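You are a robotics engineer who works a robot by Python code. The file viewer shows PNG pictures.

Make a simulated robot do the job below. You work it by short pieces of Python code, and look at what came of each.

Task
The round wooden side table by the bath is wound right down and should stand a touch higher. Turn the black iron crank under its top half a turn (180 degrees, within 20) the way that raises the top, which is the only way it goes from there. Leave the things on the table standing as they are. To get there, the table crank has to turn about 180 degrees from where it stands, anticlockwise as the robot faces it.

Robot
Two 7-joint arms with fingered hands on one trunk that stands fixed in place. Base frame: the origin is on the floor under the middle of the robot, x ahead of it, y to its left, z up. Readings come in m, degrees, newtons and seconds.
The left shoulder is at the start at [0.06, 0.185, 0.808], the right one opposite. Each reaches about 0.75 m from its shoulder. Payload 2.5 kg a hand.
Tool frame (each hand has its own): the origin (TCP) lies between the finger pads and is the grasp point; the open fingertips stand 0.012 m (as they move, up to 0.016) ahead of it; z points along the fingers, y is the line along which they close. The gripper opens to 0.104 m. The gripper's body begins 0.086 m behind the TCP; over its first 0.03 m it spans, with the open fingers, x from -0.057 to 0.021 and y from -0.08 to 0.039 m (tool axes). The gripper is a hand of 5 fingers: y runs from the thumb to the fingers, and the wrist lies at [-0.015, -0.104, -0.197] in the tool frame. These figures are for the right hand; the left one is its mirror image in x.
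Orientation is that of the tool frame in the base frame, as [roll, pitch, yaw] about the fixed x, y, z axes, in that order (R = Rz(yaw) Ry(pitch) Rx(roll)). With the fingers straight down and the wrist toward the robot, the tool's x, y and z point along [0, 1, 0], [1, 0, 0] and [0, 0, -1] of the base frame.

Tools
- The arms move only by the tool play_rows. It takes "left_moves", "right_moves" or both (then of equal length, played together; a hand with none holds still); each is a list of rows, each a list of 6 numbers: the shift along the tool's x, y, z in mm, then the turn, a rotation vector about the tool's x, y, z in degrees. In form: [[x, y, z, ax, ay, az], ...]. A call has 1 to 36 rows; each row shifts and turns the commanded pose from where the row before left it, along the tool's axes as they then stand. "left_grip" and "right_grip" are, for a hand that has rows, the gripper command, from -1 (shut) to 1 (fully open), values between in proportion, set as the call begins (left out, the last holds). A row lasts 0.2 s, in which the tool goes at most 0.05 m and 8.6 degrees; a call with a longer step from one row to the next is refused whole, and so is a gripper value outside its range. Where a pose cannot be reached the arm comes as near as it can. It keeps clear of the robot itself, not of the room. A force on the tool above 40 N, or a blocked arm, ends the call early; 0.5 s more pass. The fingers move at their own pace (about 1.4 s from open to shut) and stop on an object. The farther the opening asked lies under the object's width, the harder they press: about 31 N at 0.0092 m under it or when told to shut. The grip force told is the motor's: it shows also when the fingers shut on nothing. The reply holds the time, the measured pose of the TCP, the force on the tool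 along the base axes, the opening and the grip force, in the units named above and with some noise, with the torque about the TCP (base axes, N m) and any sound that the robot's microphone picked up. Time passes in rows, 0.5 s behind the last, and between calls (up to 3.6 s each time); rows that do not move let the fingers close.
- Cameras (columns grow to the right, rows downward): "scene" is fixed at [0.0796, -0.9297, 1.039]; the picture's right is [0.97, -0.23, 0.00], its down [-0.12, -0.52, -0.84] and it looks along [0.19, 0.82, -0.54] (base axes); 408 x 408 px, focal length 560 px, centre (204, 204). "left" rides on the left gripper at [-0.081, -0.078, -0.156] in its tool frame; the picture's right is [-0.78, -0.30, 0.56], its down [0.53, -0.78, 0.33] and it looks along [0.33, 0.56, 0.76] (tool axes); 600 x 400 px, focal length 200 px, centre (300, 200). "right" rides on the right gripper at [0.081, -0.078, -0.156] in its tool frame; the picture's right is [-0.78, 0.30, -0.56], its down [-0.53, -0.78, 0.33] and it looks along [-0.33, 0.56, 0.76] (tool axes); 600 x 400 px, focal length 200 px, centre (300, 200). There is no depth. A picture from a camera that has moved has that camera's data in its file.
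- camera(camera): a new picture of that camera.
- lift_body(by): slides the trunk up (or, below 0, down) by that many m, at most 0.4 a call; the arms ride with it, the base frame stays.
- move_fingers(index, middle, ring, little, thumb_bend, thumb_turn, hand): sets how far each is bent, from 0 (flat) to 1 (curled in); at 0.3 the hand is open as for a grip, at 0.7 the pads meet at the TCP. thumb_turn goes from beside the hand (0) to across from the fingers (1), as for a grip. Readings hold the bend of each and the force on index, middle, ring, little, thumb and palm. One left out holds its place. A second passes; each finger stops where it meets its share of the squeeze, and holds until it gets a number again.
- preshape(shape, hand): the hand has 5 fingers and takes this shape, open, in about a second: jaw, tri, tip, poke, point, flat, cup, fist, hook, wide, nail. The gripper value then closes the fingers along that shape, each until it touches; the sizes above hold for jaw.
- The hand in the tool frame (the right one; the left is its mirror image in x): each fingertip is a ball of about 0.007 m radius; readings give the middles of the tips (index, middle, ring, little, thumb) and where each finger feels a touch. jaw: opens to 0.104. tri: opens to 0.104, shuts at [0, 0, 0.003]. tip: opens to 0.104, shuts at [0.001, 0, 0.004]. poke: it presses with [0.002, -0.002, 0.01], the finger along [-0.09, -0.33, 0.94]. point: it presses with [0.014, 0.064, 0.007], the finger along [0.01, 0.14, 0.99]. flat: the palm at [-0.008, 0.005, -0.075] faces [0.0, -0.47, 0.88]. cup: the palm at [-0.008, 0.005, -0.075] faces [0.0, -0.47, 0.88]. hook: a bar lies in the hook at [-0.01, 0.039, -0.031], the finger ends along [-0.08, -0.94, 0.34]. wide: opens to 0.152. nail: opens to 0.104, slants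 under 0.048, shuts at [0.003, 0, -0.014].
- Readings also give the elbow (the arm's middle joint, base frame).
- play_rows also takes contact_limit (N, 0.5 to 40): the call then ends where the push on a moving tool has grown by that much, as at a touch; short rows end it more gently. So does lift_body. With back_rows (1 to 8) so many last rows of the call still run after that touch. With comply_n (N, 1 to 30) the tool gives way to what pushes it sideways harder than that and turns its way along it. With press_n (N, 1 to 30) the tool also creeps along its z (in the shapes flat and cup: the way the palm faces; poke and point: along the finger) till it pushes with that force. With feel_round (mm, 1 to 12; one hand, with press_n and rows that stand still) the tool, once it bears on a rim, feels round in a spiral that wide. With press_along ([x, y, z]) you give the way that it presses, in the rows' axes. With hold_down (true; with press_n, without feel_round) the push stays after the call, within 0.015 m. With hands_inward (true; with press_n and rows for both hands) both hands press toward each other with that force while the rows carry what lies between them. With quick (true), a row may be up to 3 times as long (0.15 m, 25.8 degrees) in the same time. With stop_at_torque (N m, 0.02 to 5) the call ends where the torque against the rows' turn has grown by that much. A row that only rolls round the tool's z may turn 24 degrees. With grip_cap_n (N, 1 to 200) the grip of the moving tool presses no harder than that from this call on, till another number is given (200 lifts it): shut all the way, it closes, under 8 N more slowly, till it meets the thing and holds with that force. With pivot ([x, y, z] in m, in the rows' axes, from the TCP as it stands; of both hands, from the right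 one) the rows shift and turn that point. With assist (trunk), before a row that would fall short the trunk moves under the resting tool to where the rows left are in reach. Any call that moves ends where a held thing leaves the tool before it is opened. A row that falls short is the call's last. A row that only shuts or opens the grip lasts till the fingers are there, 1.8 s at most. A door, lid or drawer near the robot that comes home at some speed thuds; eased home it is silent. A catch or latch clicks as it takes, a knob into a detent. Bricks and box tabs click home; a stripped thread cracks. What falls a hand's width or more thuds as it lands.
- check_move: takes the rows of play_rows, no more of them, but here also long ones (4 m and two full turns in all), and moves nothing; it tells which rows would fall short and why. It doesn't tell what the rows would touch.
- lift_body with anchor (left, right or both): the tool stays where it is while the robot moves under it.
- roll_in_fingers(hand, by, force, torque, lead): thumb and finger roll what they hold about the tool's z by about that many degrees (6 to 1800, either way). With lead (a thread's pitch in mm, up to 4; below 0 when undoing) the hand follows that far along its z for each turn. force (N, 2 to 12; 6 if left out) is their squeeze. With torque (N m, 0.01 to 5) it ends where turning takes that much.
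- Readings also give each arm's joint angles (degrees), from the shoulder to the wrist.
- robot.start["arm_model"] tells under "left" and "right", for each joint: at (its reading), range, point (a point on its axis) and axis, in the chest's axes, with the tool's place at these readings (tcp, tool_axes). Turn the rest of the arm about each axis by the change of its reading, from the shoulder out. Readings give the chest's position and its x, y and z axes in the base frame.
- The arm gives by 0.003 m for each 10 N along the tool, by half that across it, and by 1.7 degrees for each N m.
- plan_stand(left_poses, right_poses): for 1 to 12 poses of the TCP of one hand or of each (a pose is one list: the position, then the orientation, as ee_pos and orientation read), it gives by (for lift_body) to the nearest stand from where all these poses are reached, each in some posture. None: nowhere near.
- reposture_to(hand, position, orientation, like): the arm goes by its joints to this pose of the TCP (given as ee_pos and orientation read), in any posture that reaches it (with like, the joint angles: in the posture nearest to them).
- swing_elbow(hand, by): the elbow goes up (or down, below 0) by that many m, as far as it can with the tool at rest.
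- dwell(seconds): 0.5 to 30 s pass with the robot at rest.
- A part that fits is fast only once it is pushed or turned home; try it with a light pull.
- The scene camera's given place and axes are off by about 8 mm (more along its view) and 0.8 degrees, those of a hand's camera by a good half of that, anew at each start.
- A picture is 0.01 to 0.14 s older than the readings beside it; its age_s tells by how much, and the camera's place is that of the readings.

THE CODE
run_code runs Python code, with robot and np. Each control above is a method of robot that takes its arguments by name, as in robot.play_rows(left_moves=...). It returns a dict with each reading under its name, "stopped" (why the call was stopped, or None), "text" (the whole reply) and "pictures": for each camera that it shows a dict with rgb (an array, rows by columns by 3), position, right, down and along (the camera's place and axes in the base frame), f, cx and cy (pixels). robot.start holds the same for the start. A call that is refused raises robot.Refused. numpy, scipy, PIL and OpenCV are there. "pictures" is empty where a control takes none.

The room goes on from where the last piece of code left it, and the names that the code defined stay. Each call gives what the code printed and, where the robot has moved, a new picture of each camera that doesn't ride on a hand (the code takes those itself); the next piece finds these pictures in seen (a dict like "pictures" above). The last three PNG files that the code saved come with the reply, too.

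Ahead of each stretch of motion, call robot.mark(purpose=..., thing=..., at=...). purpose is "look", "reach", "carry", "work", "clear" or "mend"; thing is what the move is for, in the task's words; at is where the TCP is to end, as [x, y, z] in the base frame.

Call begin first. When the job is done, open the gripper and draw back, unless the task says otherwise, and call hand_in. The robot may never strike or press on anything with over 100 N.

Request:
begin()

```text
The code runs in /workdir/runs/start0.
time_s: 0.0
left_ee_pos: [0.238, 0.1141, 0.4218]
left_orientation: [-179.9, -0.2, 90.0]
left_force: [0.1, -0.5, -0.4]
left_ft_torque: [0.01, -0.02, 0.02]
left_grip_width: 0.1034
left_gripper_force: 0.0
left_shape: jaw
left_bend: [0.3, 0.3, 0.3, 0.3, 0.3, 0.97]
left_finger forces: [0.1, 0.1, 0.0, 0.1, 0.1, 0.1]
left_fingertips: [[-0.0057, 0.0582, 0.0033], [0.0108, 0.0596, 0.0039], [0.0278, 0.0597, -0.0005], [0.0435, 0.057, -0.0188], [-0.0011, -0.0596, 0.0022]]
left_joint angles: [-41.4, 10.7, -21.7, 142.0, -21.1, -65.6, 24.0]
left_elbow: [-0.1043, 0.2285, 0.5971]
right_ee_pos: [0.4564, -0.256, 0.4449]
right_orientation: [-179.9, 0.0, 90.1]
right_force: [0.4, -0.2, 0.2]
right_ft_torque: [0.04, 0.02, 0.01]
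right_grip_width: 0.1033
right_gripper_force: 0.1
right_shape: jaw
right_bend: [0.3, 0.3, 0.3, 0.3, 0.3, 0.97]
right_finger forces: [0.0, 0.0, 0.0, 0.0, 0.0, 0.0]
right_fingertips: [[0.0056, 0.0586, 0.0029], [-0.0104, 0.0588, 0.0039], [-0.0275, 0.0591, -0.0002], [-0.0428, 0.0573, -0.0187], [-0.0002, -0.0603, 0.0023]]
right_joint angles: [13.2, 48.3, -24.5, 107.0, 30.4, -63.7, 32.5]
right_elbow: [0.1208, -0.381, 0.6326]
trunk travel left (down, up): [-0.363, 0.487]
chest position: [0.0024, -0.0011, 0.8076]
chest axes: [[1.0, -0.0002, -0.0015], [0.0002, 1.0, 0.0009], [0.0015, -0.0009, 1.0]]
at 0 s; pictures: scene
```

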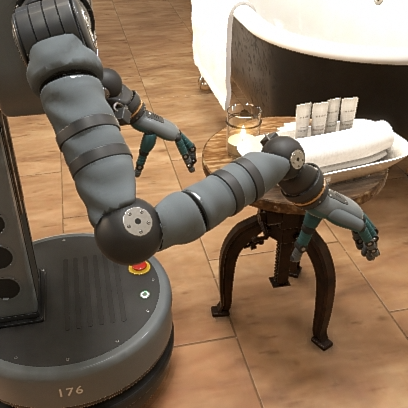

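```python
from PIL import Image
import json
def save(p,name,scale=2):
    im=Image.fromarray(p['rgb'].astype('uint8'))
    im=im.resize((im.width*scale,im.height*scale),Image.LANCZOS); im.save(name)
P={}
for c in ['left','right','scene']:
    r=robot.camera(camera=c)
    p=r['pictures'][c]; P[c]=p
    print(c,{k:v for k,v in p.items() if k!='rgb'})
    save(p,c+'0.png',3 if c=='scene' else 2)
print(robot.start.keys())
print(robot.start['arm_model'])
```

```text
left {'position': array([0.1605, 0.0339, 0.5778]), 'right': array([-0.2969, -0.7754, -0.5574]), 'down': array([-0.7767,  0.5356, -0.3313]), 'along': array([ 0.5555,  0.3345, -0.7613]), 'f': 199.9, 'cx': 300.0, 'cy': 200.0, 'age_s': 0.022}
right {'position': array([ 0.3783, -0.1755,  0.6017]), 'right': array([ 0.2972, -0.7763,  0.5559]), 'down': array([-0.7773, -0.5349, -0.3313]), 'along': array([ 0.5546, -0.3336, -0.7624]), 'f': 199.9, 'cx': 300.0, 'cy': 200.0, 'age_s': 0.032}
scene {'position': array([ 0.0796, -0.9297,  1.039 ]), 'right': array([ 0.9742, -0.2259,  0.    ]), 'down': array([-0.121 , -0.5218, -0.8444]), 'along': array([ 0.1907,  0.8226, -0.5357]), 'f': 560.5, 'cx': 204.0, 'cy': 204.0, 'age_s': 0.051}
dict_keys(['stopped', 'text', 'time_s', 'left_ee_pos', 'left_orientation', 'left_force', 'left_ft_torque', 'left_grip_width', 'left_gripper_force', 'left_shape', 'left_bend', 'left_finger forces', 'left_fingertips', 'left_joint angles', 'left_elbow', 'right_ee_pos', 'right_orientation', 'right_force', 'right_ft_torque', 'right_grip_width', 'right_gripper_force', 'right_shape', 'right_bend', 'right_finger forces', 'right_fingertips', 'right_joint angles', 'right_elbow', 'trunk travel left (down, up)', 'chest position', 'chest axes', 'pictures', 'arm_model'])
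{'left': {'at': [-41.37, 10.7, -21.71, 141.96, -21.1, -65.56, 24.0], 'range': [[-66.0, 170.0], [-23.0, 147.0], [-147.0, 147.0], [2.0, 144.0], [-164.0, 164.0], [-115.0, 115.0], [-172.0, 172.0]], 'point': [[0.0588, 0.1256, -0.0001], [0.0588, 0.1858, -0.0001], [0.0063, 0.2007, -0.0599], [-0.1032, 0.2284, -0.2128], [-0.0264, 0.1948, -0.2183], [0.1319, 0.1306, -0.1885], [0.1651, 0.1305, -0.2323]], 'axis': [[0.0, -1.0, 0.0009], [0.7514, -0.0006, -0.6598], [0.6483, -0.185, 0.7385], [-0.3918, -0.9128, 0.1154], [-0.9129, 0.3701, -0.1723], [-0.3243, -0.9138, -0.2446], [-0.6035, 0.0007, 0.7974]], 'slides': [False, False, False, False, False, False, False], 'tcp': [0.2367, 0.1154, -0.3855], 'tool_axes': [[0.0, 1.0, -0.0009], [1.0, 0.0, 0.0021], [0.0021, -0.0009, -1.0]]}, 'right': {'at': [13.2, 48.27, -24.48, 107.02, 30.44, -63.68, 32.52], 'range': [[-66.0, 170.0], [-23.0, 147.0], [-147.0, 147.0], [2.0, 144.0], [-164.0, 164.0], [-115.0, 115.0], [-172.0, 172.0]], 'point': [[0.0588, -0.124, 0.0002], [0.0588, -0.1842, 0.0002], [0.0712, -0.2447, -0.0522], [0.1192, -0.3804, -0.1763], [0.1988, -0.3537, -0.181], [0.3497, -0.2701, -0.1634], [0.3828, -0.2702, -0.2072]], 'axis': [[0.0, -1.0, 0.0009], [-0.9732, -0.0002, -0.2299], [0.153, -0.7469, -0.6471], [0.2471, -0.6051, 0.7569], [0.8701, 0.4822, 0.1014], [0.4291, -0.8426, 0.3254], [0.6031, -0.0009, -0.7977]], 'slides': [False, False, False, False, False, False, False], 'tcp': [0.4544, -0.2553, -0.3605], 'tool_axes': [[-0.0002, 1.0, -0.0013], [1.0, 0.0002, 0.0016], [0.0016, -0.0013, -1.0]]}}
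at 0 s; pictures: left0.png, right0.png, scene0.png
```

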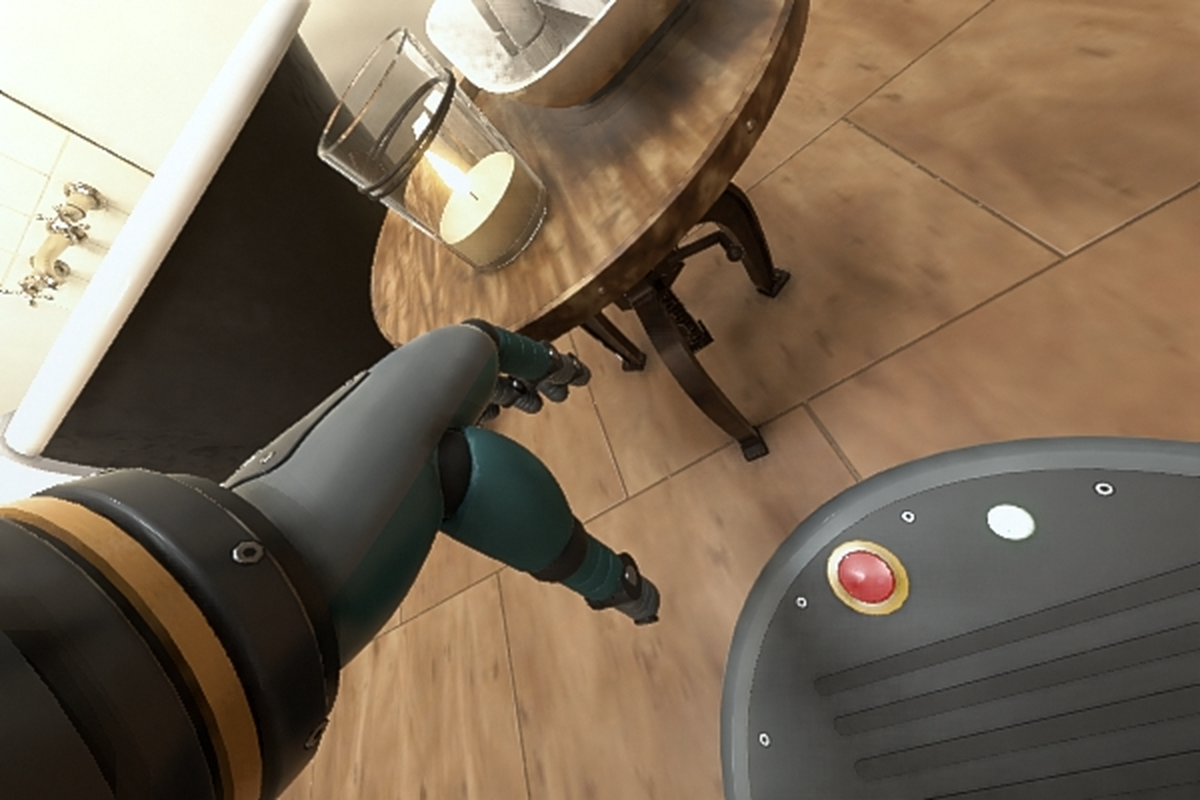

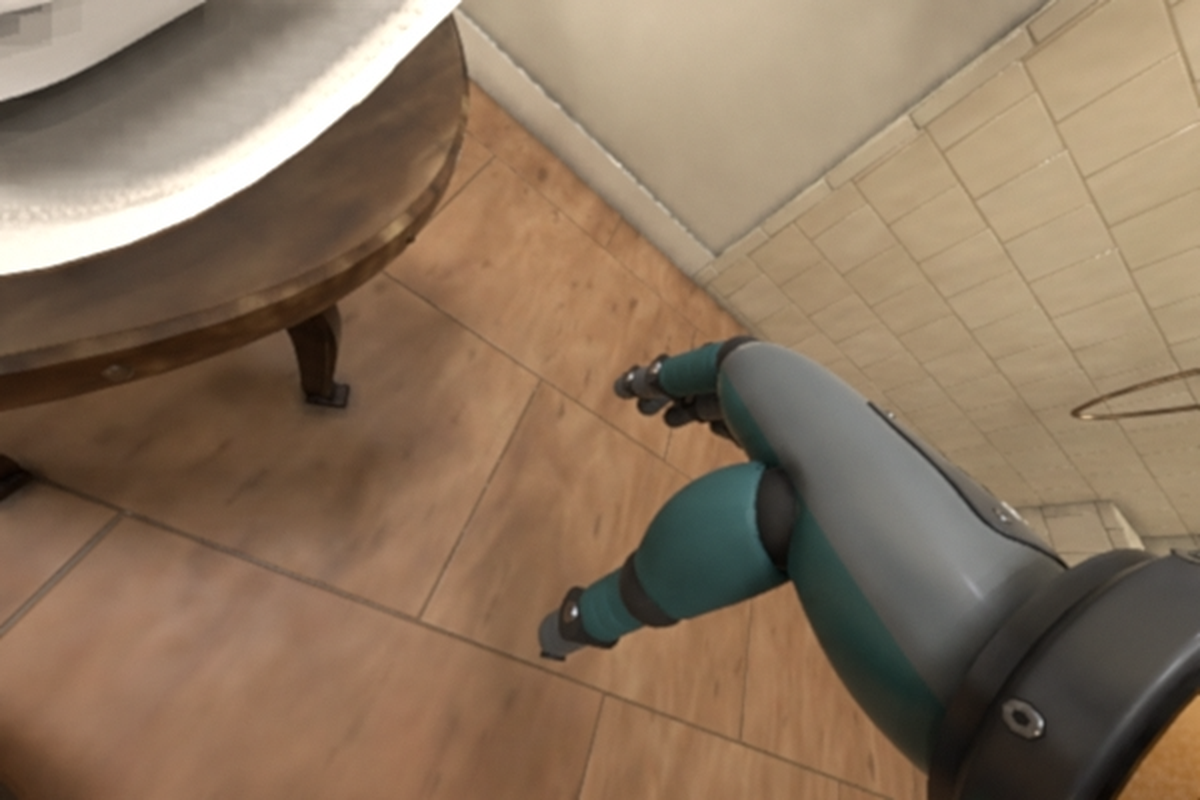

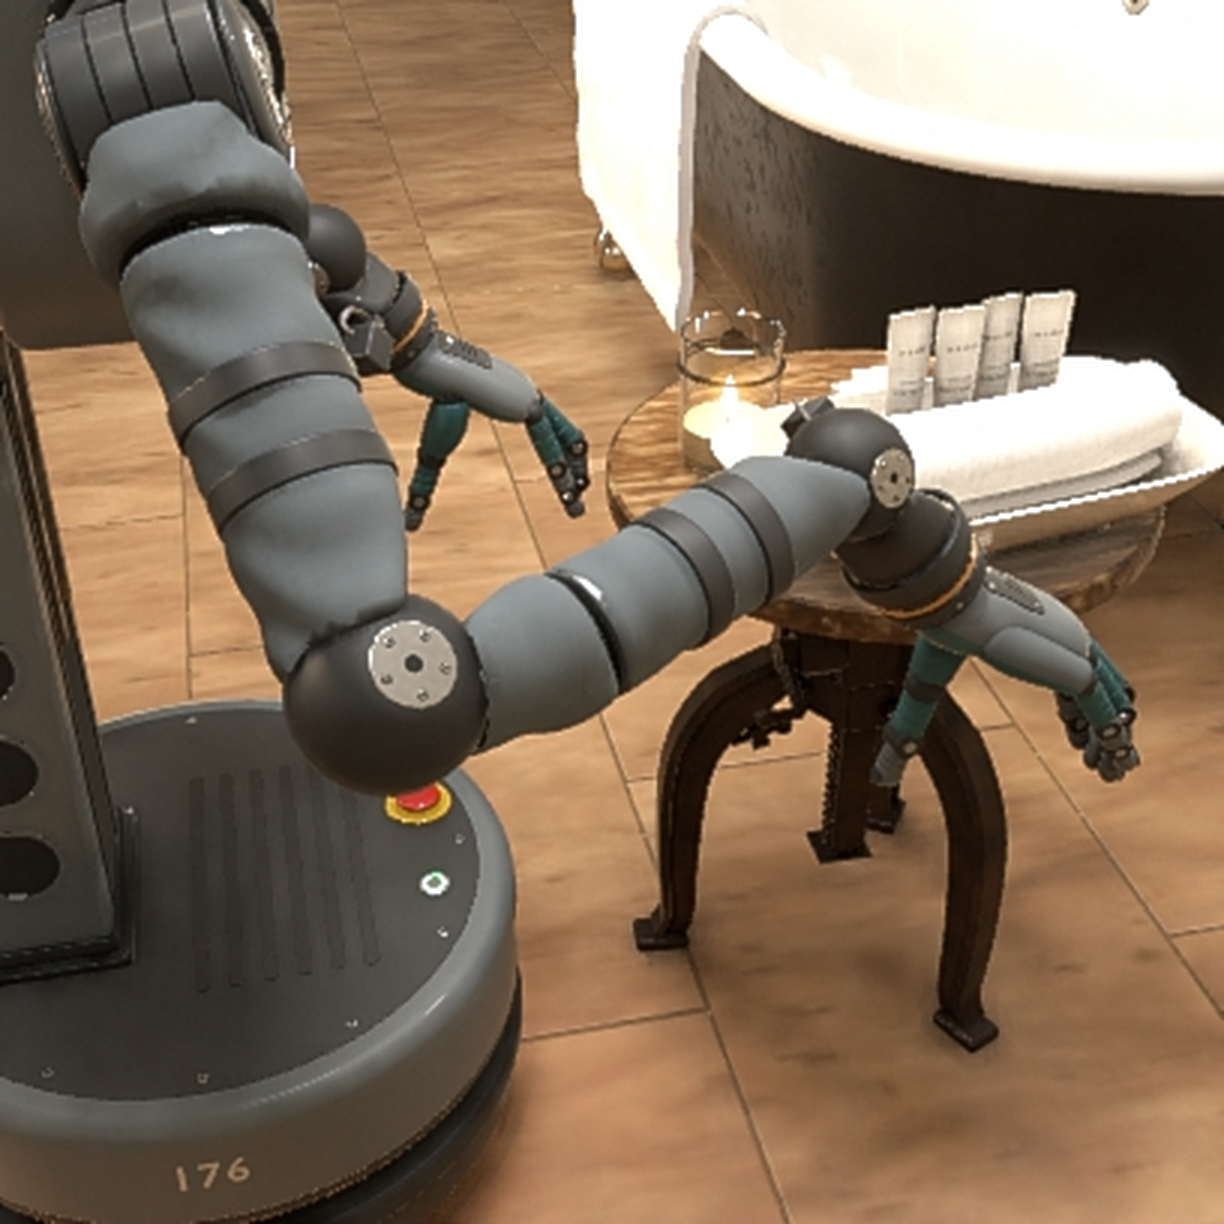

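```python
def crop(p,box,name,scale=10,gamma=0.55,grid=10):
    from PIL import ImageDraw
    a=p['rgb'].astype(float)/255
    a=(a**gamma*255).clip(0,255).astype('uint8')
    im=Image.fromarray(a).crop(box)
    im=im.resize((im.width*scale,im.height*scale),Image.BICUBIC)
    d=ImageDraw.Draw(im)
    for x in range((box[0]//grid+1)*grid,box[2],grid):
        d.line([((x-box[0])*scale,0),((x-box[0])*scale,8)],fill=(0,255,255)); d.text(((x-box[0])*scale+2,8),str(x),fill=(0,255,255))
    for y in range((box[1]//grid+1)*grid,box[3],grid):
        d.line([(0,(y-box[1])*scale),(8,(y-box[1])*scale)],fill=(0,255,255)); d.text((10,(y-box[1])*scale-4),str(y),fill=(0,255,255))
    im.save(name)
def avg(c,n=8):
    ps=[robot.camera(camera=c)['pictures'][c] for i in range(n)]
    p=dict(ps[-1]); p['rgb']=np.mean([q['rgb'].astype(float) for q in ps],0)
    for k in ['position','right','down','along']: p[k]=np.mean([q[k] for q in ps],0)
    return p
S0=avg('scene'); L0=avg('left'); R0=avg('right')
crop(S0,(205,190,345,360),'a.png',7)
crop(L0,(280,70,410,240),'b.png',7)
crop(S0,(230,195,310,275),'c.png',14)
```

```text
at 0 s; pictures: a.png, b.png, c.png
```

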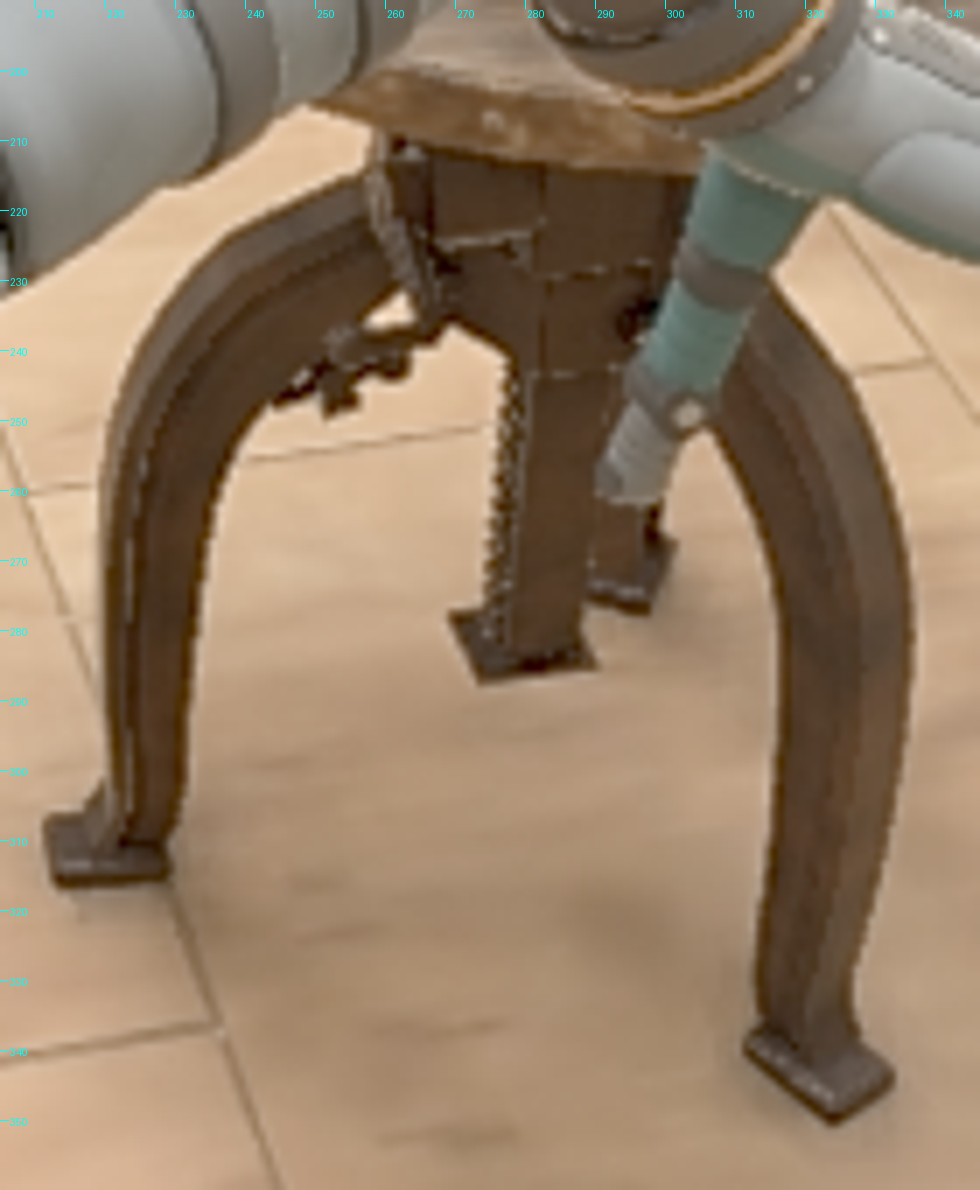

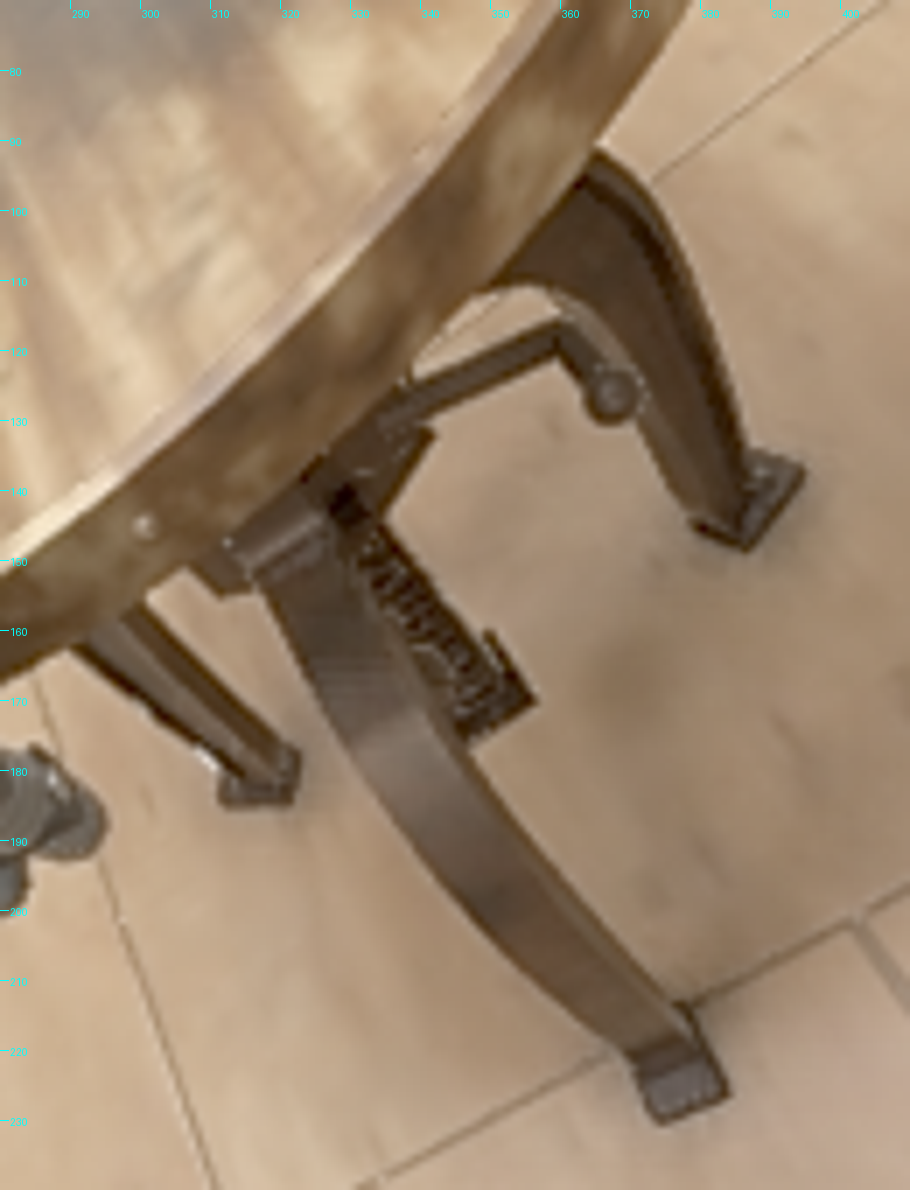

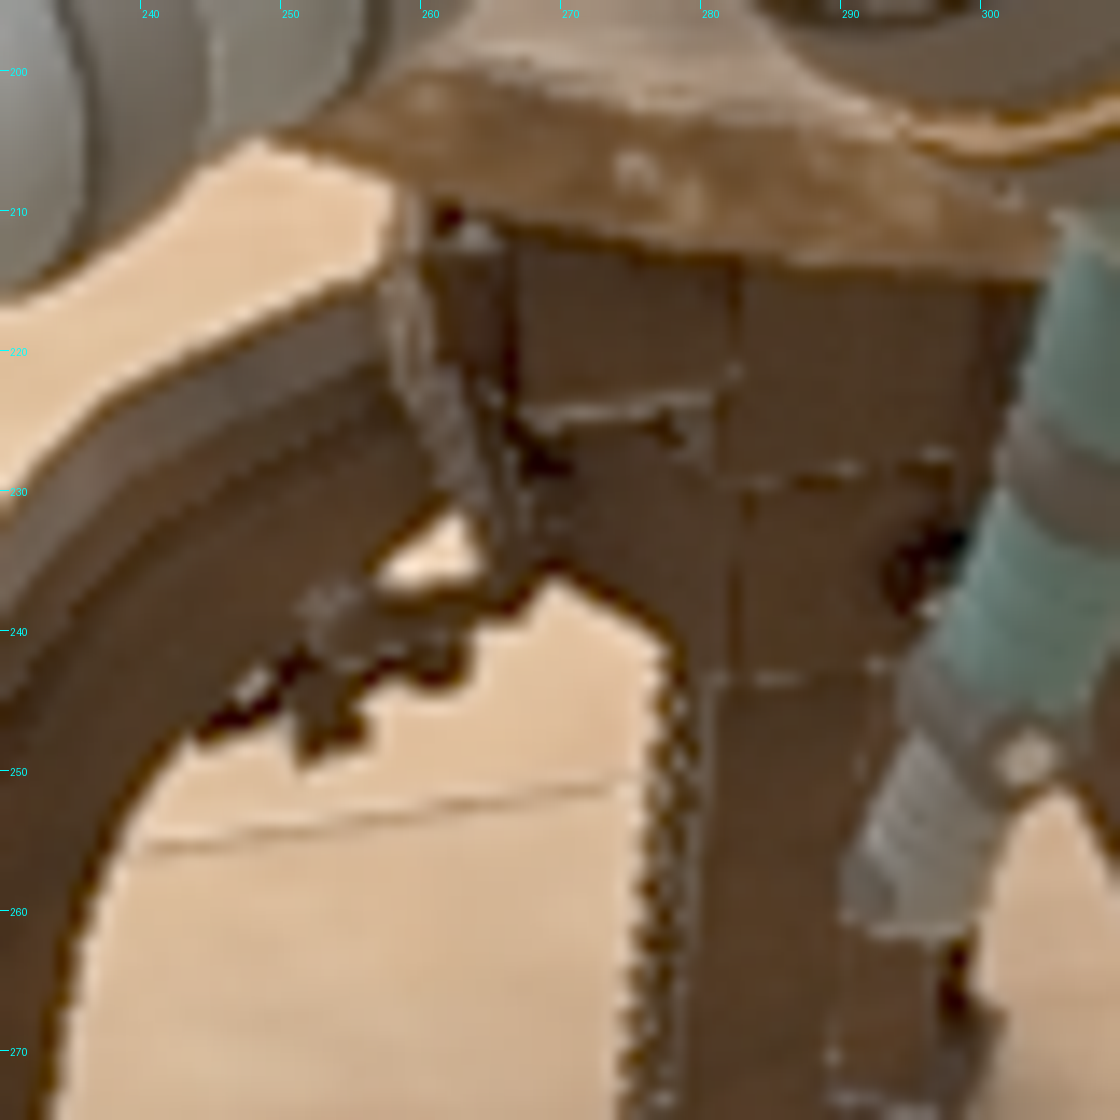

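```python
def ray(p,u,v):
    d=p['along']+p['right']*(u-p['cx'])/p['f']+p['down']*(v-p['cy'])/p['f']
    return np.array(p['position']),d/np.linalg.norm(d)
def tri(*obs):
    A=np.zeros((3,3));b=np.zeros(3);rs=[]
    for p,u,v in obs:
        o,d=ray(p,u,v);M=np.eye(3)-np.outer(d,d);A+=M;b+=M@o;rs.append((o,M))
    x=np.linalg.solve(A,b)
    return x.round(4),[round(float(np.linalg.norm(M@(x-o))),4) for o,M in rs]
def proj(p,x):
    d=np.array(x)-p['position'];z=d@p['along']
    return np.array([p['cx']+p['f']*(d@p['right'])/z,p['cy']+p['f']*(d@p['down'])/z])
def onz(p,u,v,z):
    o,d=ray(p,u,v);return (o+d*(z-o[2])/d[2]).round(4)
print('knob',tri((S0,254.3,239.5),(L0,367.2,126.3)))
print('elbow',tri((S0,266.5,237),(L0,359.8,117.5)))
print('hub?',tri((S0,260,218),(L0,337,129)))
print('foot near',tri((S0,220,313),(L0,377.5,225)),onz(S0,220,313,0.005),onz(L0,377.5,225,0.005))
print('foot right',tri((S0,322,343),(L0,387,141),(R0,163,197)),onz(S0,322,343,0.005),onz(L0,387,141,0.005),onz(R0,163,197,0.005))
print('foot far',tri((S0,294,272),(L0,317,181)),onz(S0,294,272,0.005),onz(L0,317,181,0.005))
print('rack end',tri((S0,279,282),(L0,349,168)))
print('rivet',tri((S0,275.3,207),(R0,58,187)))
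print('flame',tri((S0,243,134),(L0,236,97)))
for n in ['left','right']:
    print(n, proj(S0,robot.start[n+'_ee_pos']))
```

```text
knob (array([ 0.4   , -0.0032,  0.3229]), [0.0081, 0.0081])
elbow (array([ 0.4269, -0.0029,  0.3232]), [0.0096, 0.0096])
hub? (array([0.4223, 0.0374, 0.3434]), [0.013, 0.013])
foot near (array([0.35  , 0.0879, 0.0395]), [0.0077, 0.0077]) [0.3676 0.1261 0.005 ] [0.3535 0.0906 0.005 ]
foot right (array([ 0.5624, -0.0665,  0.0337]), [0.0102, 0.0073, 0.0065]) [ 0.5872 -0.0337  0.005 ] [ 0.5749 -0.0679  0.005 ] [ 0.5683 -0.0673  0.005 ]
foot far (array([0.5868, 0.187 , 0.0451]), [0.0099, 0.0099]) [0.6183 0.2418 0.005 ] [0.6057 0.1943 0.005 ]
rack end (array([0.4947, 0.0672, 0.1275]), [0.0088, 0.0088])
rivet (array([ 0.3983, -0.1249,  0.4896]), [0.0006, 0.0006])
flame (array([0.4034, 0.1109, 0.5032]), [0.0208, 0.0208])
left [166.54918201 184.39349333]
right [331.55014085 266.04407768]
at 0 s; pictures: none, as the robot has not moved
```

```python
crop(S0,(100,95,230,345),'a.png',5,0.8)
crop(L0,(150,0,420,200),'b.png',5,0.8)
crop(L0,(350,200,600,400),'c.png',5,0.8)
from scipy.spatial.transform import Rotation as Rot
def pose(r,h):
    return np.array(r[h+'_ee_pos']),Rot.from_euler('xyz',r[h+'_orientation'],degrees=True).as_matrix()
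for h in ['left','right']:
    p,R=pose(robot.start,h)
    for t in robot.start[h+'_fingertips']:
        x=p+R@np.array(t); print(h,x.round(4),proj(S0,x).round(1),proj(L0 if h=='left' else R0,x).round(1))
    print('elbow',proj(S0,robot.start[h+'_elbow']))
```

```text
left [0.2962 0.1084 0.4184] [193.3 184. ] [291.7 188.6]
left [0.2976 0.1249 0.4178] [192.3 180.5] [280.6 195.9]
left [0.2977 0.1419 0.4223] [190.8 175. ] [267.3 202.4]
left [0.295  0.1575 0.4407] [188.1 164.7] [246.2 206.5]
left [0.1784 0.113  0.4197] [139.4 188.6] [327.4 303.1]
elbow [-10.02129096 102.54384204]
right [ 0.515  -0.2503  0.4419] [361.7 260.5] [308.8 188.1]
right [ 0.5152 -0.2663  0.4409] [366.1 266.7] [319. 196.]
right [ 0.5155 -0.2834  0.445 ] [371.4 271. ] [332.3 202.5]
right [ 0.5138 -0.2987  0.4635] [376.7 268.1] [353.3 205.7]
right [ 0.3961 -0.2563  0.4427] [297.8 272.3] [274.2 303.8]
elbow [134.60110897 246.94653216]
at 0 s; pictures: a.png, b.png, c.png
```

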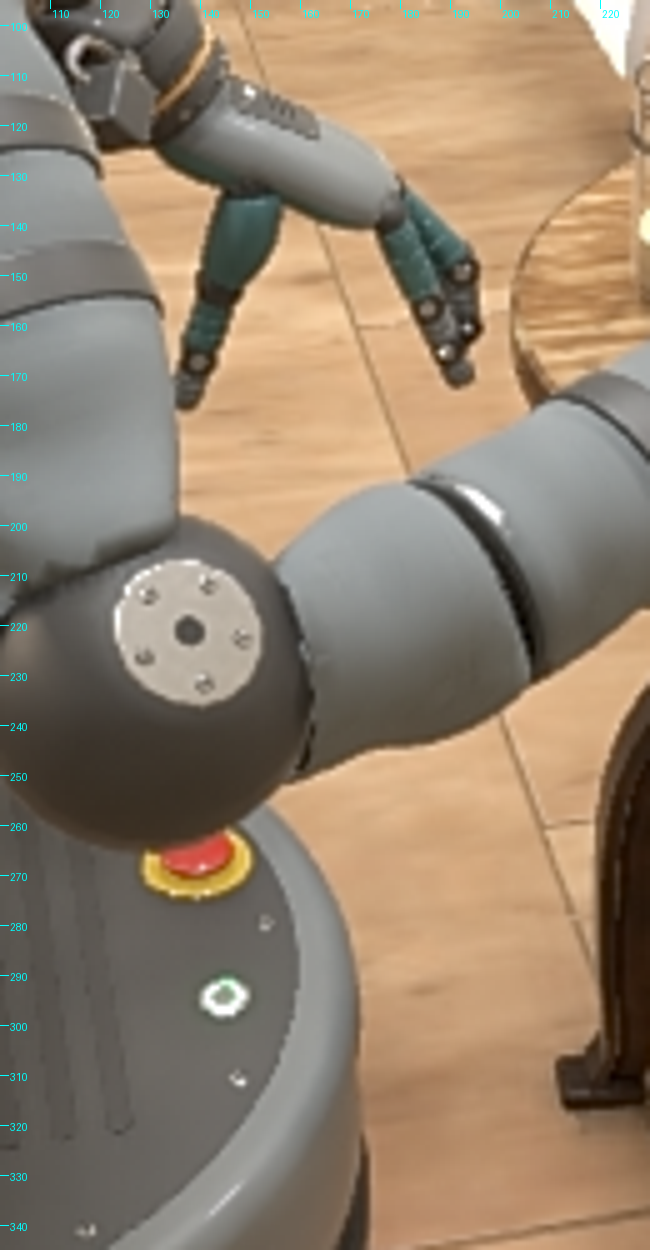

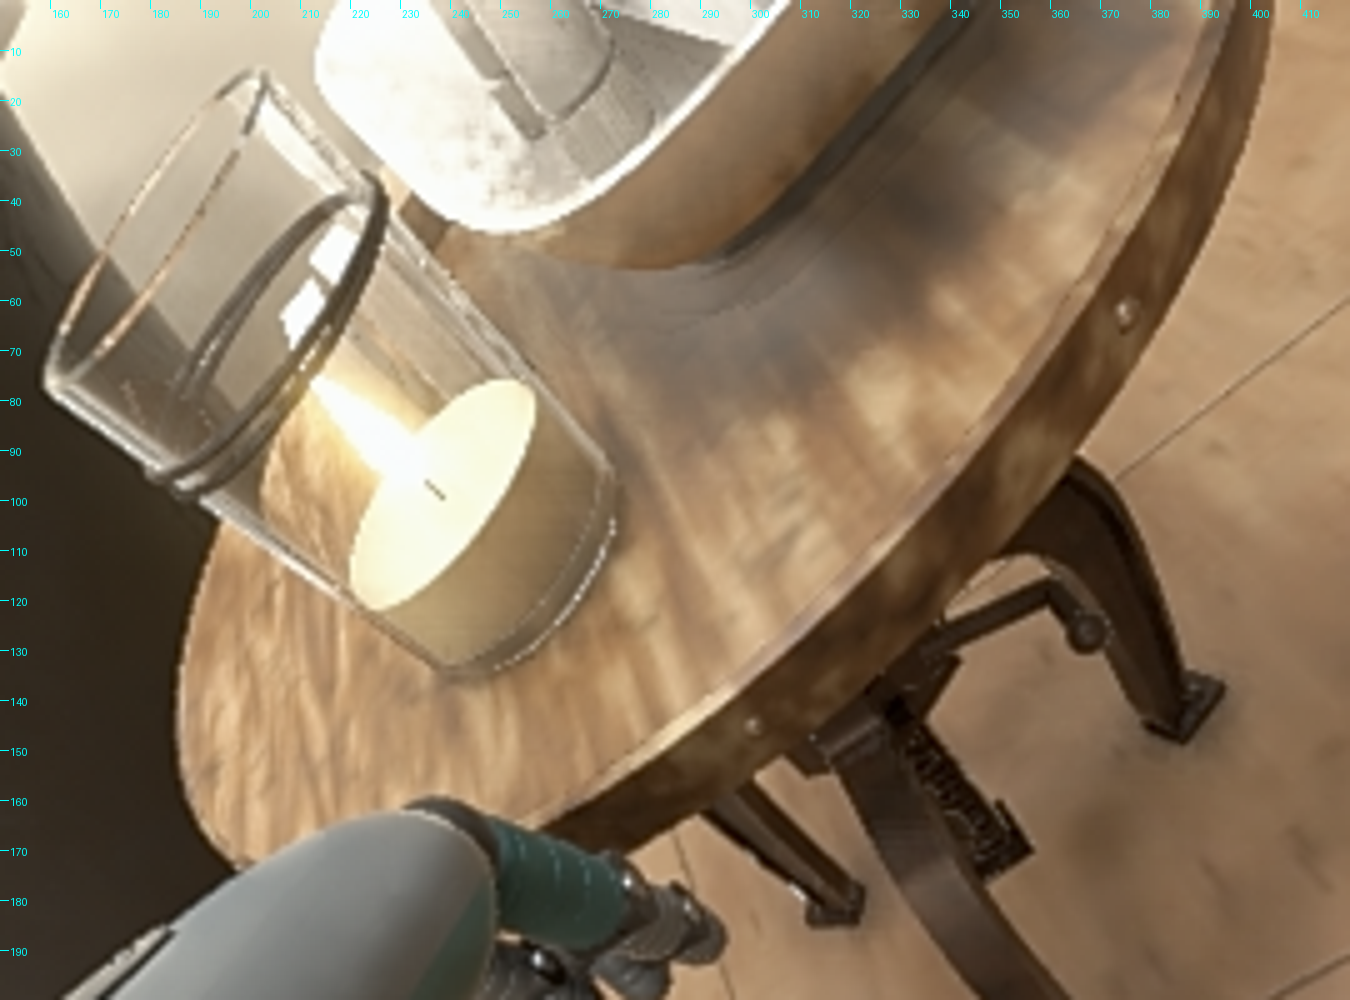

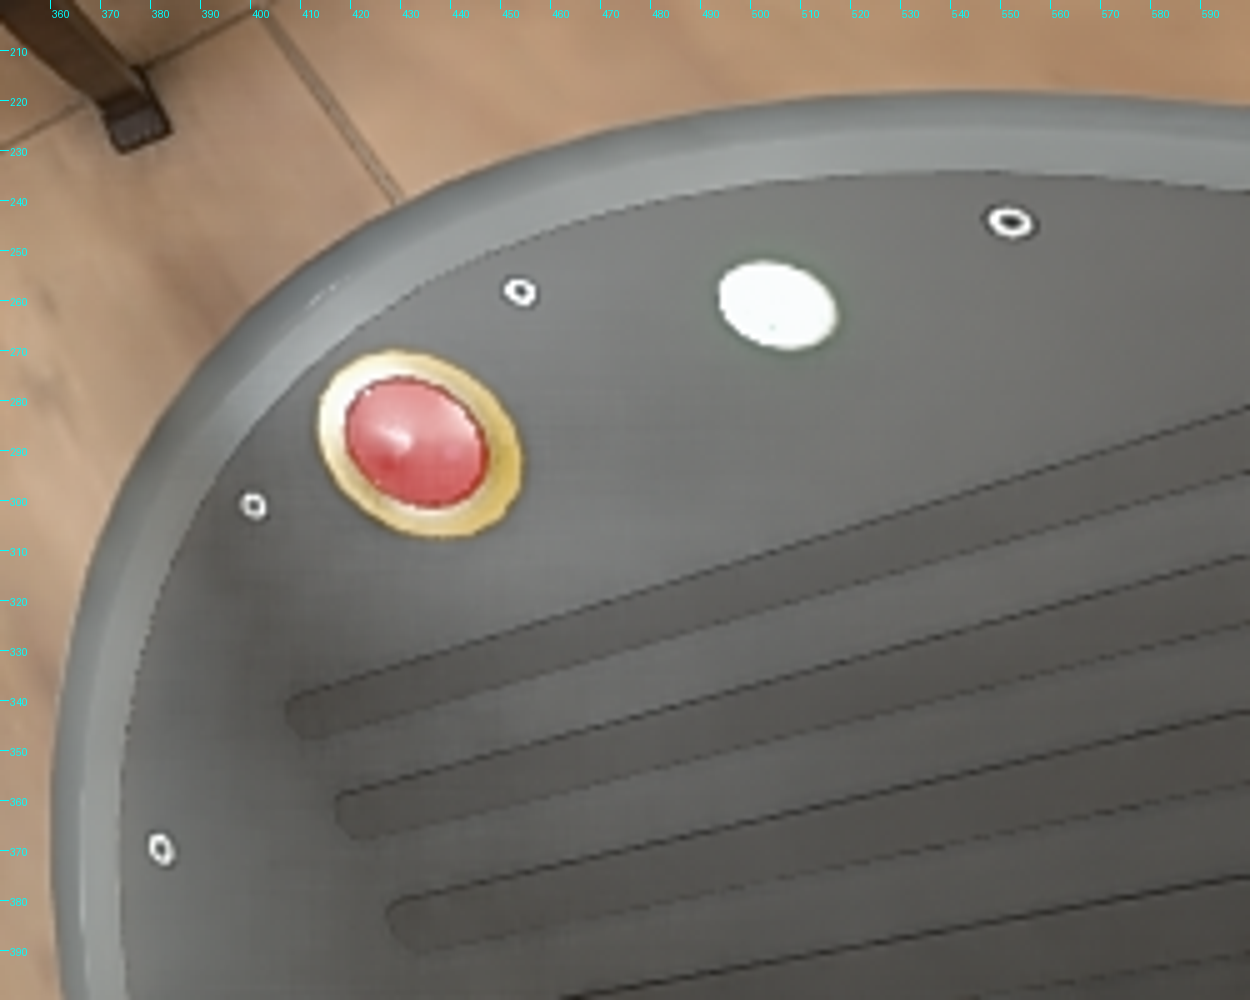

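```python
from scipy.optimize import least_squares
def adj(p,x):
    q=dict(p);Rm=Rot.from_rotvec(np.radians(x[3:6])).as_matrix()
    q['position']=p['position']+x[:3]
    for k in ['right','down','along']: q[k]=Rm@p[k]
    return q
cams={'S':S0,'L':L0,'R':R0}
known=[('S',[0.2962,0.1084,0.4184],(191.8,169.3),1),('S',[0.1784,0.113,0.4197],(137.7,173.8),1),('S',[0.3961,-0.2563,0.4427],(294.3,258),1.2),('S',robot.start['right_elbow'],(129,231.5),2),
 ('L',[0.2962,0.1084,0.4184],(289.5,187),2.5),('L',[0.1784,0.113,0.4197],(323,303),3),('R',[0.515,-0.2503,0.4419],(313,191),3),('R',[0.3961,-0.2563,0.4427],(277,316),8)]
pts={'green':[('S',144.8,294.3),('L',505.5,260.8)],'scr1':[('S',153.2,279.5),('L',454,258)],'scr2':[('S',147.5,310.7),('L',552,244.2)],
'floor1':[('S',236,336.5),('L',403,202)],'knob':[('S',254.3,239.5),('L',367.2,126.3)],'elb':[('S',266.5,237),('L',359.8,117.5)],
'f1':[('S',220,313),('L',377.5,225)],'f2':[('S',322,343),('L',387,141),('R',163,197)],'f3':[('S',294,272),('L',317,181)],'rivet':[('S',275.3,207),('R',58,187)],'rack':[('S',279,282),('L',349,168)]}
names=list(pts)
x0=np.concatenate([np.zeros(18)]+[tri(*[(cams[c],u,v) for c,u,v in pts[n]])[0] for n in names])
def res(x):
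    C={c:adj(cams[c],x[6*i:6*i+6]) for i,c in enumerate('SLR')}
    r=[x[0:3]/0.008,x[3:6]/0.8,x[6:9]/0.004,x[9:12]/0.45,x[12:15]/0.004,x[15:18]/0.45]
    for c,X,uv,s in known: r.append((proj(C[c],X)-uv)/s)
    for i,n in enumerate(names):
        X=x[18+3*i:21+3*i]
        for c,u,v in pts[n]: r.append((proj(C[c],X)-(u,v))/(1.5 if n[0]=='f' and n!='floor1' or n=='rack' else 0.7))
        if n=='floor1': r.append([X[2]/0.001])
        if n in('f1','f2','f3'): r.append([(X[2]-0.007)/0.004])
    return np.concatenate(r)
sol=least_squares(res,x0);x=sol.x
print(x[:18].reshape(3,6).round(4),sol.cost)
for i,n in enumerate(names): print(n,x[18+3*i:21+3*i].round(4))
Sc,Lc,Rc=[adj(cams[c],x[6*i:6*i+6]) for i,c in enumerate('SLR')]
scorr=x[:6].copy()
print(sol.fun.round(1))
```

```text
[[ 9.0000e-03  1.2000e-03 -9.8000e-03 -1.1008e+00  1.7560e-01  3.3950e-01]
 [-2.7000e-03 -1.6000e-03 -7.0000e-04 -2.4370e-01 -1.7220e-01 -1.4220e-01]
 [ 5.9000e-03  6.0000e-04 -4.4000e-03 -1.8330e-01 -1.2450e-01 -1.0740e-01]] 10.287380272364224
green [ 0.162  -0.0439  0.2193]
scr1 [0.1868 0.0008 0.2176]
scr2 [ 0.1607 -0.0919  0.2179]
floor1 [ 0.3779 -0.0036 -0.    ]
knob [ 0.4081 -0.0112  0.2994]
elb [ 0.4349 -0.011   0.3006]
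f1 [0.3567 0.0833 0.0043]
f2 [ 0.5739 -0.0719  0.0061]
f3 [0.6006 0.188  0.0071]
rivet [ 0.4111 -0.1064  0.4449]
rack [0.5056 0.0629 0.0954]
[ 1.1  0.2 -1.2 -1.4  0.2  0.4 -0.7 -0.4 -0.2 -0.5 -0.4 -0.3  1.5  0.2
 -1.1 -0.4 -0.3 -0.2  0.   0.6 -0.2  0.5  1.   0.3  0.  -0.4 -0.2  0.5
  0.2 -0.5 -1.2 -0.  -0.4 -0.4  0.3 -0.   0.1  0.2  0.6 -0.1  0.1  0.3
  0.1 -0.   0.   0.1 -0.7  0.3 -0.4 -0.7 -0.   0.3 -0.3  0.3  0.2 -0.2
  0.2 -0.2 -0.1 -0.9 -0.6  0.1 -1.1 -0.7 -0.2 -0.5 -0.2  0.1  0.5  0.3
 -0.2  0.2 -0.2  0.3  0.3  0.  -0.5 -0.   0.1 -0.1  0.1 -0.1  0.1  0.1]
at 0 s; pictures: none, as the robot has not moved
```

```python
def onx(p,u,v,x):
    o,d=ray(p,u,v);return (o+d*(x-o[0])/d[0]).round(4)
for uv in [(359.8,117.5),(348,123),(337,128.5),(330,132)]: print('L',uv,onx(Lc,*uv,0.436))
for uv in [(266.5,237),(263,229),(259.5,221),(259,215),(259,209)]: print('S',uv,onx(Sc,*uv,0.436))
# rim: top edge points
top=[(Lc,(185.5,140)),(Lc,(191,110)),(Lc,(192,168)),(Lc,(280,153)),(Lc,(320,117)),(Lc,(360,70)),(Lc,(390,20)),(Sc,(202.3,158)),(Sc,(210,140)),(Sc,(208,174)),(Sc,(270,200.5)),(Sc,(286,204)),(Sc,(387,170))]
def r2(x): return [np.linalg.norm(onz(p,*uv,x[3])[:2]-x[:2])-x[2] for p,uv in top]
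def onz(p,u,v,z):
    o,d=ray(p,u,v);return (o+d*(z-o[2])/d[2])
s=least_squares(r2,[0.51,0.066,0.2,0.46]);print(s.x,s.fun.round(4))
cx,cy,rr,zt=s.x
for p,uv in [(Lc,(290,163)),(Lc,(338,123)),(Lc,(365,90)),(Lc,(395,40)),(Sc,(270,211.5)),(Sc,(300,215)),(Rc,(60,192)),(Rc,(180,143))]:
    zs=np.arange(0.38,0.47,0.001);e=[abs(np.linalg.norm(onz(p,*uv,z)[:2]-[cx,cy])-rr) for z in zs];print(uv,zs[np.argmin(e)].round(3))
for uv in [(430,238),(540,218),(362,360),(390,275)]: print('base',onz(Lc,*uv,0.21).round(3))
print('estop',tri((Sc,139.5,264.5),(Lc,433,288)))
crop(L0,(305,100,385,180),'a.png',14,0.45)
```

```text
L (359.8, 117.5) [ 0.436  -0.0113  0.2992]
L (348, 123) [0.436  0.0099 0.3062]
L (337, 128.5) [0.436  0.0303 0.312 ]
L (330, 132) [0.436  0.0434 0.3158]
S (266.5, 237) [ 0.436  -0.0086  0.299 ]
S (263, 229) [0.436  0.0169 0.3023]
S (259.5, 221) [0.436  0.0432 0.3057]
S (259, 215) [0.436  0.0492 0.318 ]
S (259, 209) [0.436  0.0518 0.3324]
[0.50891672 0.06619054 0.19446039 0.45121609] [-0.0025  0.0019 -0.0007  0.0032  0.0007  0.0005  0.001  -0.0001 -0.0035
  0.0042 -0.0052 -0.0015  0.0019]
(290, 163) 0.429
(338, 123) 0.429
(365, 90) 0.43
(395, 40) 0.43
(270, 211.5) 0.43
(300, 215) 0.43
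(60, 192) 0.43
(180, 143) 0.427
base [0.225 0.01  0.21 ]
base [ 0.191 -0.107  0.21 ]
base [0.111 0.191 0.21 ]
base [0.201 0.091 0.21 ]
estop (array([0.1627, 0.0457, 0.2276]), [0.0005, 0.0005])
at 0 s; pictures: a.png
```

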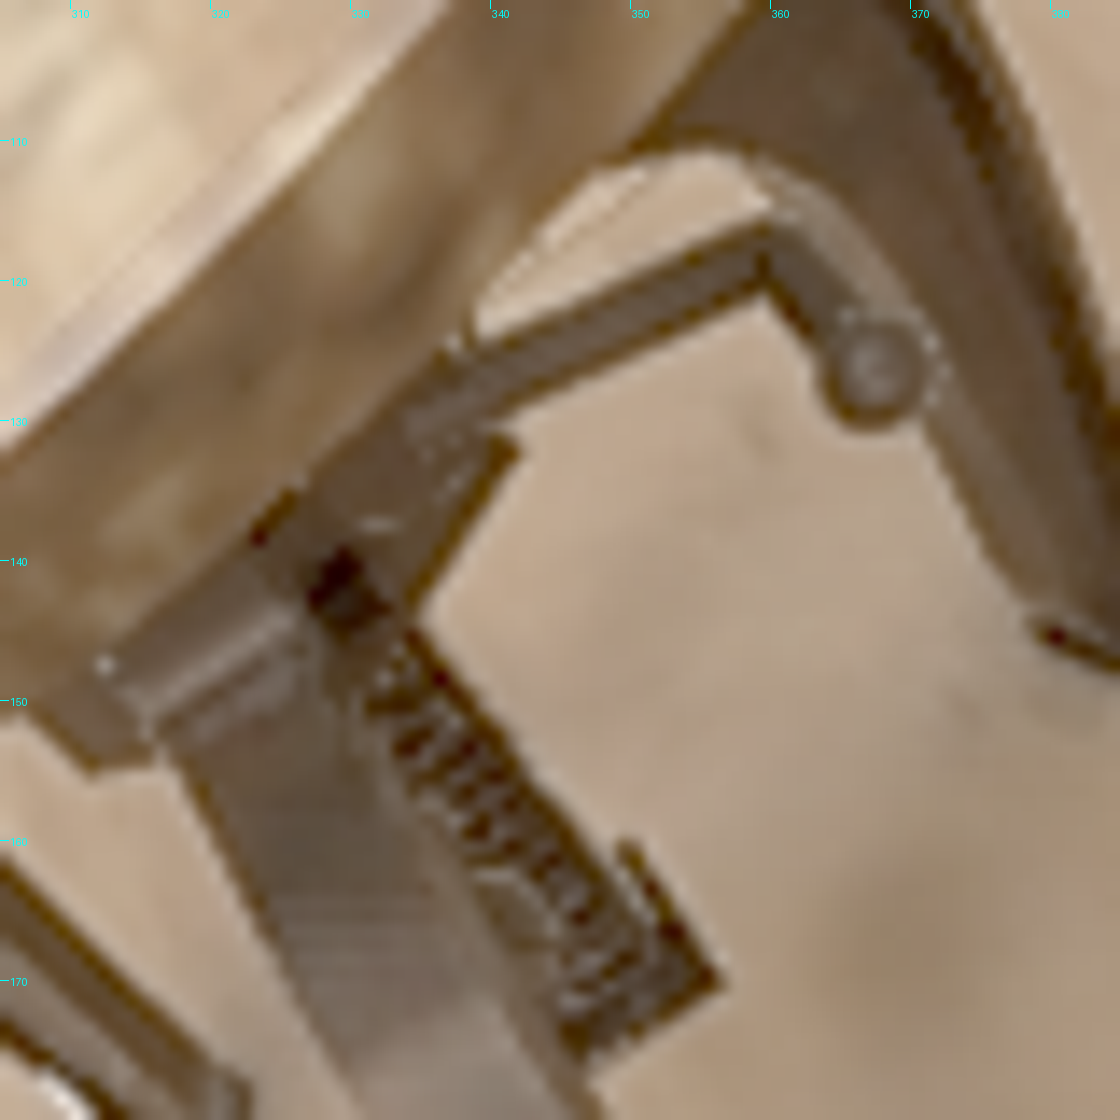

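```python
AM=robot.start['arm_model']['left']
def fk(q,ch):
    Rr=np.eye(3);t=np.zeros(3);pts=[]
    for i in range(7):
        a=np.array(AM['axis'][i]);a=a/np.linalg.norm(a);p=np.array(AM['point'][i])
        pts.append(Rr@p+t+ch)
        Ri=Rot.from_rotvec(a*np.radians(q[i]-AM['at'][i])).as_matrix()
        t=Rr@(p-Ri@p)+t;Rr=Rr@Ri
    return Rr@np.array(AM['tcp'])+t+ch,Rr@np.array(AM['tool_axes']).T,np.array(pts)
lo,hi=np.array(AM['range']).T
def ik(p,R,q0,ch,w=0.0003):
    def f(q):
        pp,RR,_=fk(q,ch)
        return np.concatenate([(pp-p)*10,Rot.from_matrix(RR@R.T).as_rotvec(),(q-q0)*w*0.1])
    s=least_squares(f,np.clip(q0,lo+1.01,hi-1.01),bounds=(lo+1,hi-1));return s.x,np.linalg.norm(s.fun[:6])
def Rx(a): return Rot.from_euler('x',a,degrees=True).as_matrix()
def Ry(a): return Rot.from_euler('y',a,degrees=True).as_matrix()
def Rz(a): return Rot.from_euler('z',a,degrees=True).as_matrix()
B=np.array([[0,1,0],[0,0,1],[1,0,0]],float).T
def ori(phi,tau,pitch=0,yaw=-6): return Rz(yaw)@Ry(pitch)@Rx(-phi)@B@Rx(tau)
hub=np.array([0.414,0.048,0.310]);rad=0.06;yaw=-6
def knob(th): return hub+Rz(yaw)@np.array([0,-np.cos(np.radians(th)),np.sin(np.radians(th))])*rad
def eul(R): return Rot.from_matrix(R).as_euler('xyz',degrees=True)
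ch0=np.array(robot.start['chest position'])
p0,R0_=pose(robot.start,'left')
for dz in [0,-0.1,-0.15,-0.2,-0.28]:
    ch=ch0+[0,0,dz];q=np.array(AM['at']);print('dz',dz)
    pa=p0+[0,0,dz];Ra=ori(20,28);pb=knob(-10)-[0.07,0,0]
    for s in np.linspace(0,1,8)[1:]:
        q,e=ik(pa+(pb-pa)*s,Rot.from_rotvec(Rot.from_matrix(Ra@R0_.T).as_rotvec()*s).as_matrix()@R0_,q,ch)
    print(' pre',q.round(0),round(e,3),fk(q,ch)[2][3].round(2))
    for s in np.linspace(0,1,13):
        q,e=ik(knob(-10+180*s),ori(20+115*s,28-13*s),q,ch)
        if round(s*12)%3==0: print('  ',round(s,2),q.round(0),round(e,3),fk(q,ch)[2][3].round(2),fk(q,ch)[2][5].round(2))
poses=[list(knob(-10+180*s))+list(eul(ori(20+115*s,28-13*s))) for s in np.linspace(0,1,5)]
print(robot.plan_stand(left_poses=poses)['text'])
for uv in [(0,136),(100,107),(170,55),(230,0)]: print('tray',onz(Rc,*uv,0.50).round(3))
```

```text
dz 0
 pre [  2. -18.   9.   9. -14.  84.   4.] 0.053 [0.09 0.11 0.55]
   0.0 [ 10. -17.  10.   9. -13.  74.   5.] 0.104 [0.13 0.11 0.56] [0.19 0.03 0.32]
   0.25 [  5. -19.   5.  20.  -3.  75.  31.] 0.0 [0.1  0.1  0.55] [0.19 0.02 0.33]
   0.5 [ -8. -19.   2.  47.   3.  57.  57.] 0.0 [0.05 0.1  0.55] [0.19 0.04 0.35]
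   0.75 [-11. -16.   1.  54.  13.  45.  81.] 0.0 [0.03 0.11 0.55] [0.19 0.07 0.36]
   1.0 [ -8. -12.  -2.  50.  22.  37. 106.] 0.0 [0.04 0.13 0.54] [0.2  0.08 0.34]
dz -0.1
 pre [-30. -22.  -5.  73. -15.  53.   9.] 0.0 [-0.05  0.08  0.48]
   0.0 [-18. -22.  -3.  67. -13.  47.   8.] 0.0 [0.   0.08 0.46] [0.19 0.03 0.29]
   0.25 [-23. -22.  -8.  78.  -2.  42.  27.] 0.0 [-0.02  0.08  0.47] [0.19 0.02 0.33]
   0.5 [-26. -21.  -8.  87.  11.  33.  46.] 0.0 [-0.03  0.09  0.47] [0.19 0.04 0.35]
   0.75 [-26. -19.  -6.  91.  25.  24.  63.] 0.0 [-0.03  0.09  0.47] [0.19 0.07 0.36]
   1.0 [-24. -17.  -3.  90.  39.  15.  79.] 0.0 [-0.03  0.1   0.46] [0.2  0.08 0.34]
dz -0.15
 pre [-39. -22. -11.  90. -16.  43.   9.] 0.0 [-0.08  0.08  0.45]
   0.0 [-25. -22.  -9.  85. -12.  36.   7.] 0.0 [-0.03  0.08  0.42] [0.19 0.03 0.29]
   0.25 [-28. -22. -13.  93.   2.  32.  22.] 0.0 [-0.04  0.08  0.43] [0.19 0.02 0.33]
   0.5 [-31. -22. -12. 101.  16.  25.  37.] 0.0 [-0.05  0.08  0.43] [0.19 0.04 0.35]
   0.75 [-31. -22.  -8. 105.  36.  16.  48.] 0.0 [-0.05  0.08  0.43] [0.19 0.07 0.36]
   1.0 [-29. -22.  -3. 104.  71.   8.  42.] 0.0 [-0.04  0.08  0.43] [0.2  0.08 0.34]
dz -0.2
 pre [-45. -22. -17. 104. -17.  34.   8.] 0.0 [-0.1   0.08  0.42]
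   0.0 [-30. -22. -14.  99. -10.  26.   4.] 0.0 [-0.05  0.08  0.38] [0.19 0.03 0.29]
   0.25 [-32. -22. -18. 106.   9.  23.  12.] 0.0 [-0.05  0.08  0.39] [0.19 0.02 0.33]
   0.5 [-33. -22. -18. 113.  34.  18.  17.] 0.0 [-0.06  0.08  0.39] [0.19 0.04 0.35]
   0.75 [-33. -22. -13. 117.  72.  13.   9.] 0.0 [-0.06  0.08  0.39] [0.19 0.07 0.36]
   1.0 [-31. -16. -12. 116. 115.  19.   1.] 0.0 [-0.05  0.11  0.37] [0.2  0.08 0.35]
dz -0.28
 pre [-53. -22. -27. 123. -19.  21.   4.] 0.0 [-0.12  0.08  0.36]
   0.0 [-34. -22. -23. 117.   4.  10. -15.] 0.0 [-0.06  0.08  0.31] [0.19 0.03 0.29]
   0.25 [-34. -22. -27. 122.  49.  13. -34.] 0.0 [-0.06  0.07  0.31] [0.19 0.02 0.33]
   0.5 [-34. -22. -27. 129.  87.  17. -44.] 0.0 [-0.06  0.07  0.31] [0.19 0.04 0.35]
   0.75 [-32. -21. -22. 132. 116.  24. -41.] 0.0 [-0.06  0.08  0.31] [0.19 0.07 0.36]
   1.0 [-31. -20. -17. 132. 137.  30. -31.] 0.0 [-0.05  0.09  0.3 ] [0.2  0.08 0.35]
by: -0.2
tray [ 0.408 -0.11   0.5  ]
tray [ 0.436 -0.117  0.5  ]
tray [ 0.486 -0.114  0.5  ]
tray [ 0.576 -0.102  0.5  ]
at 0 s; pictures: scene
```

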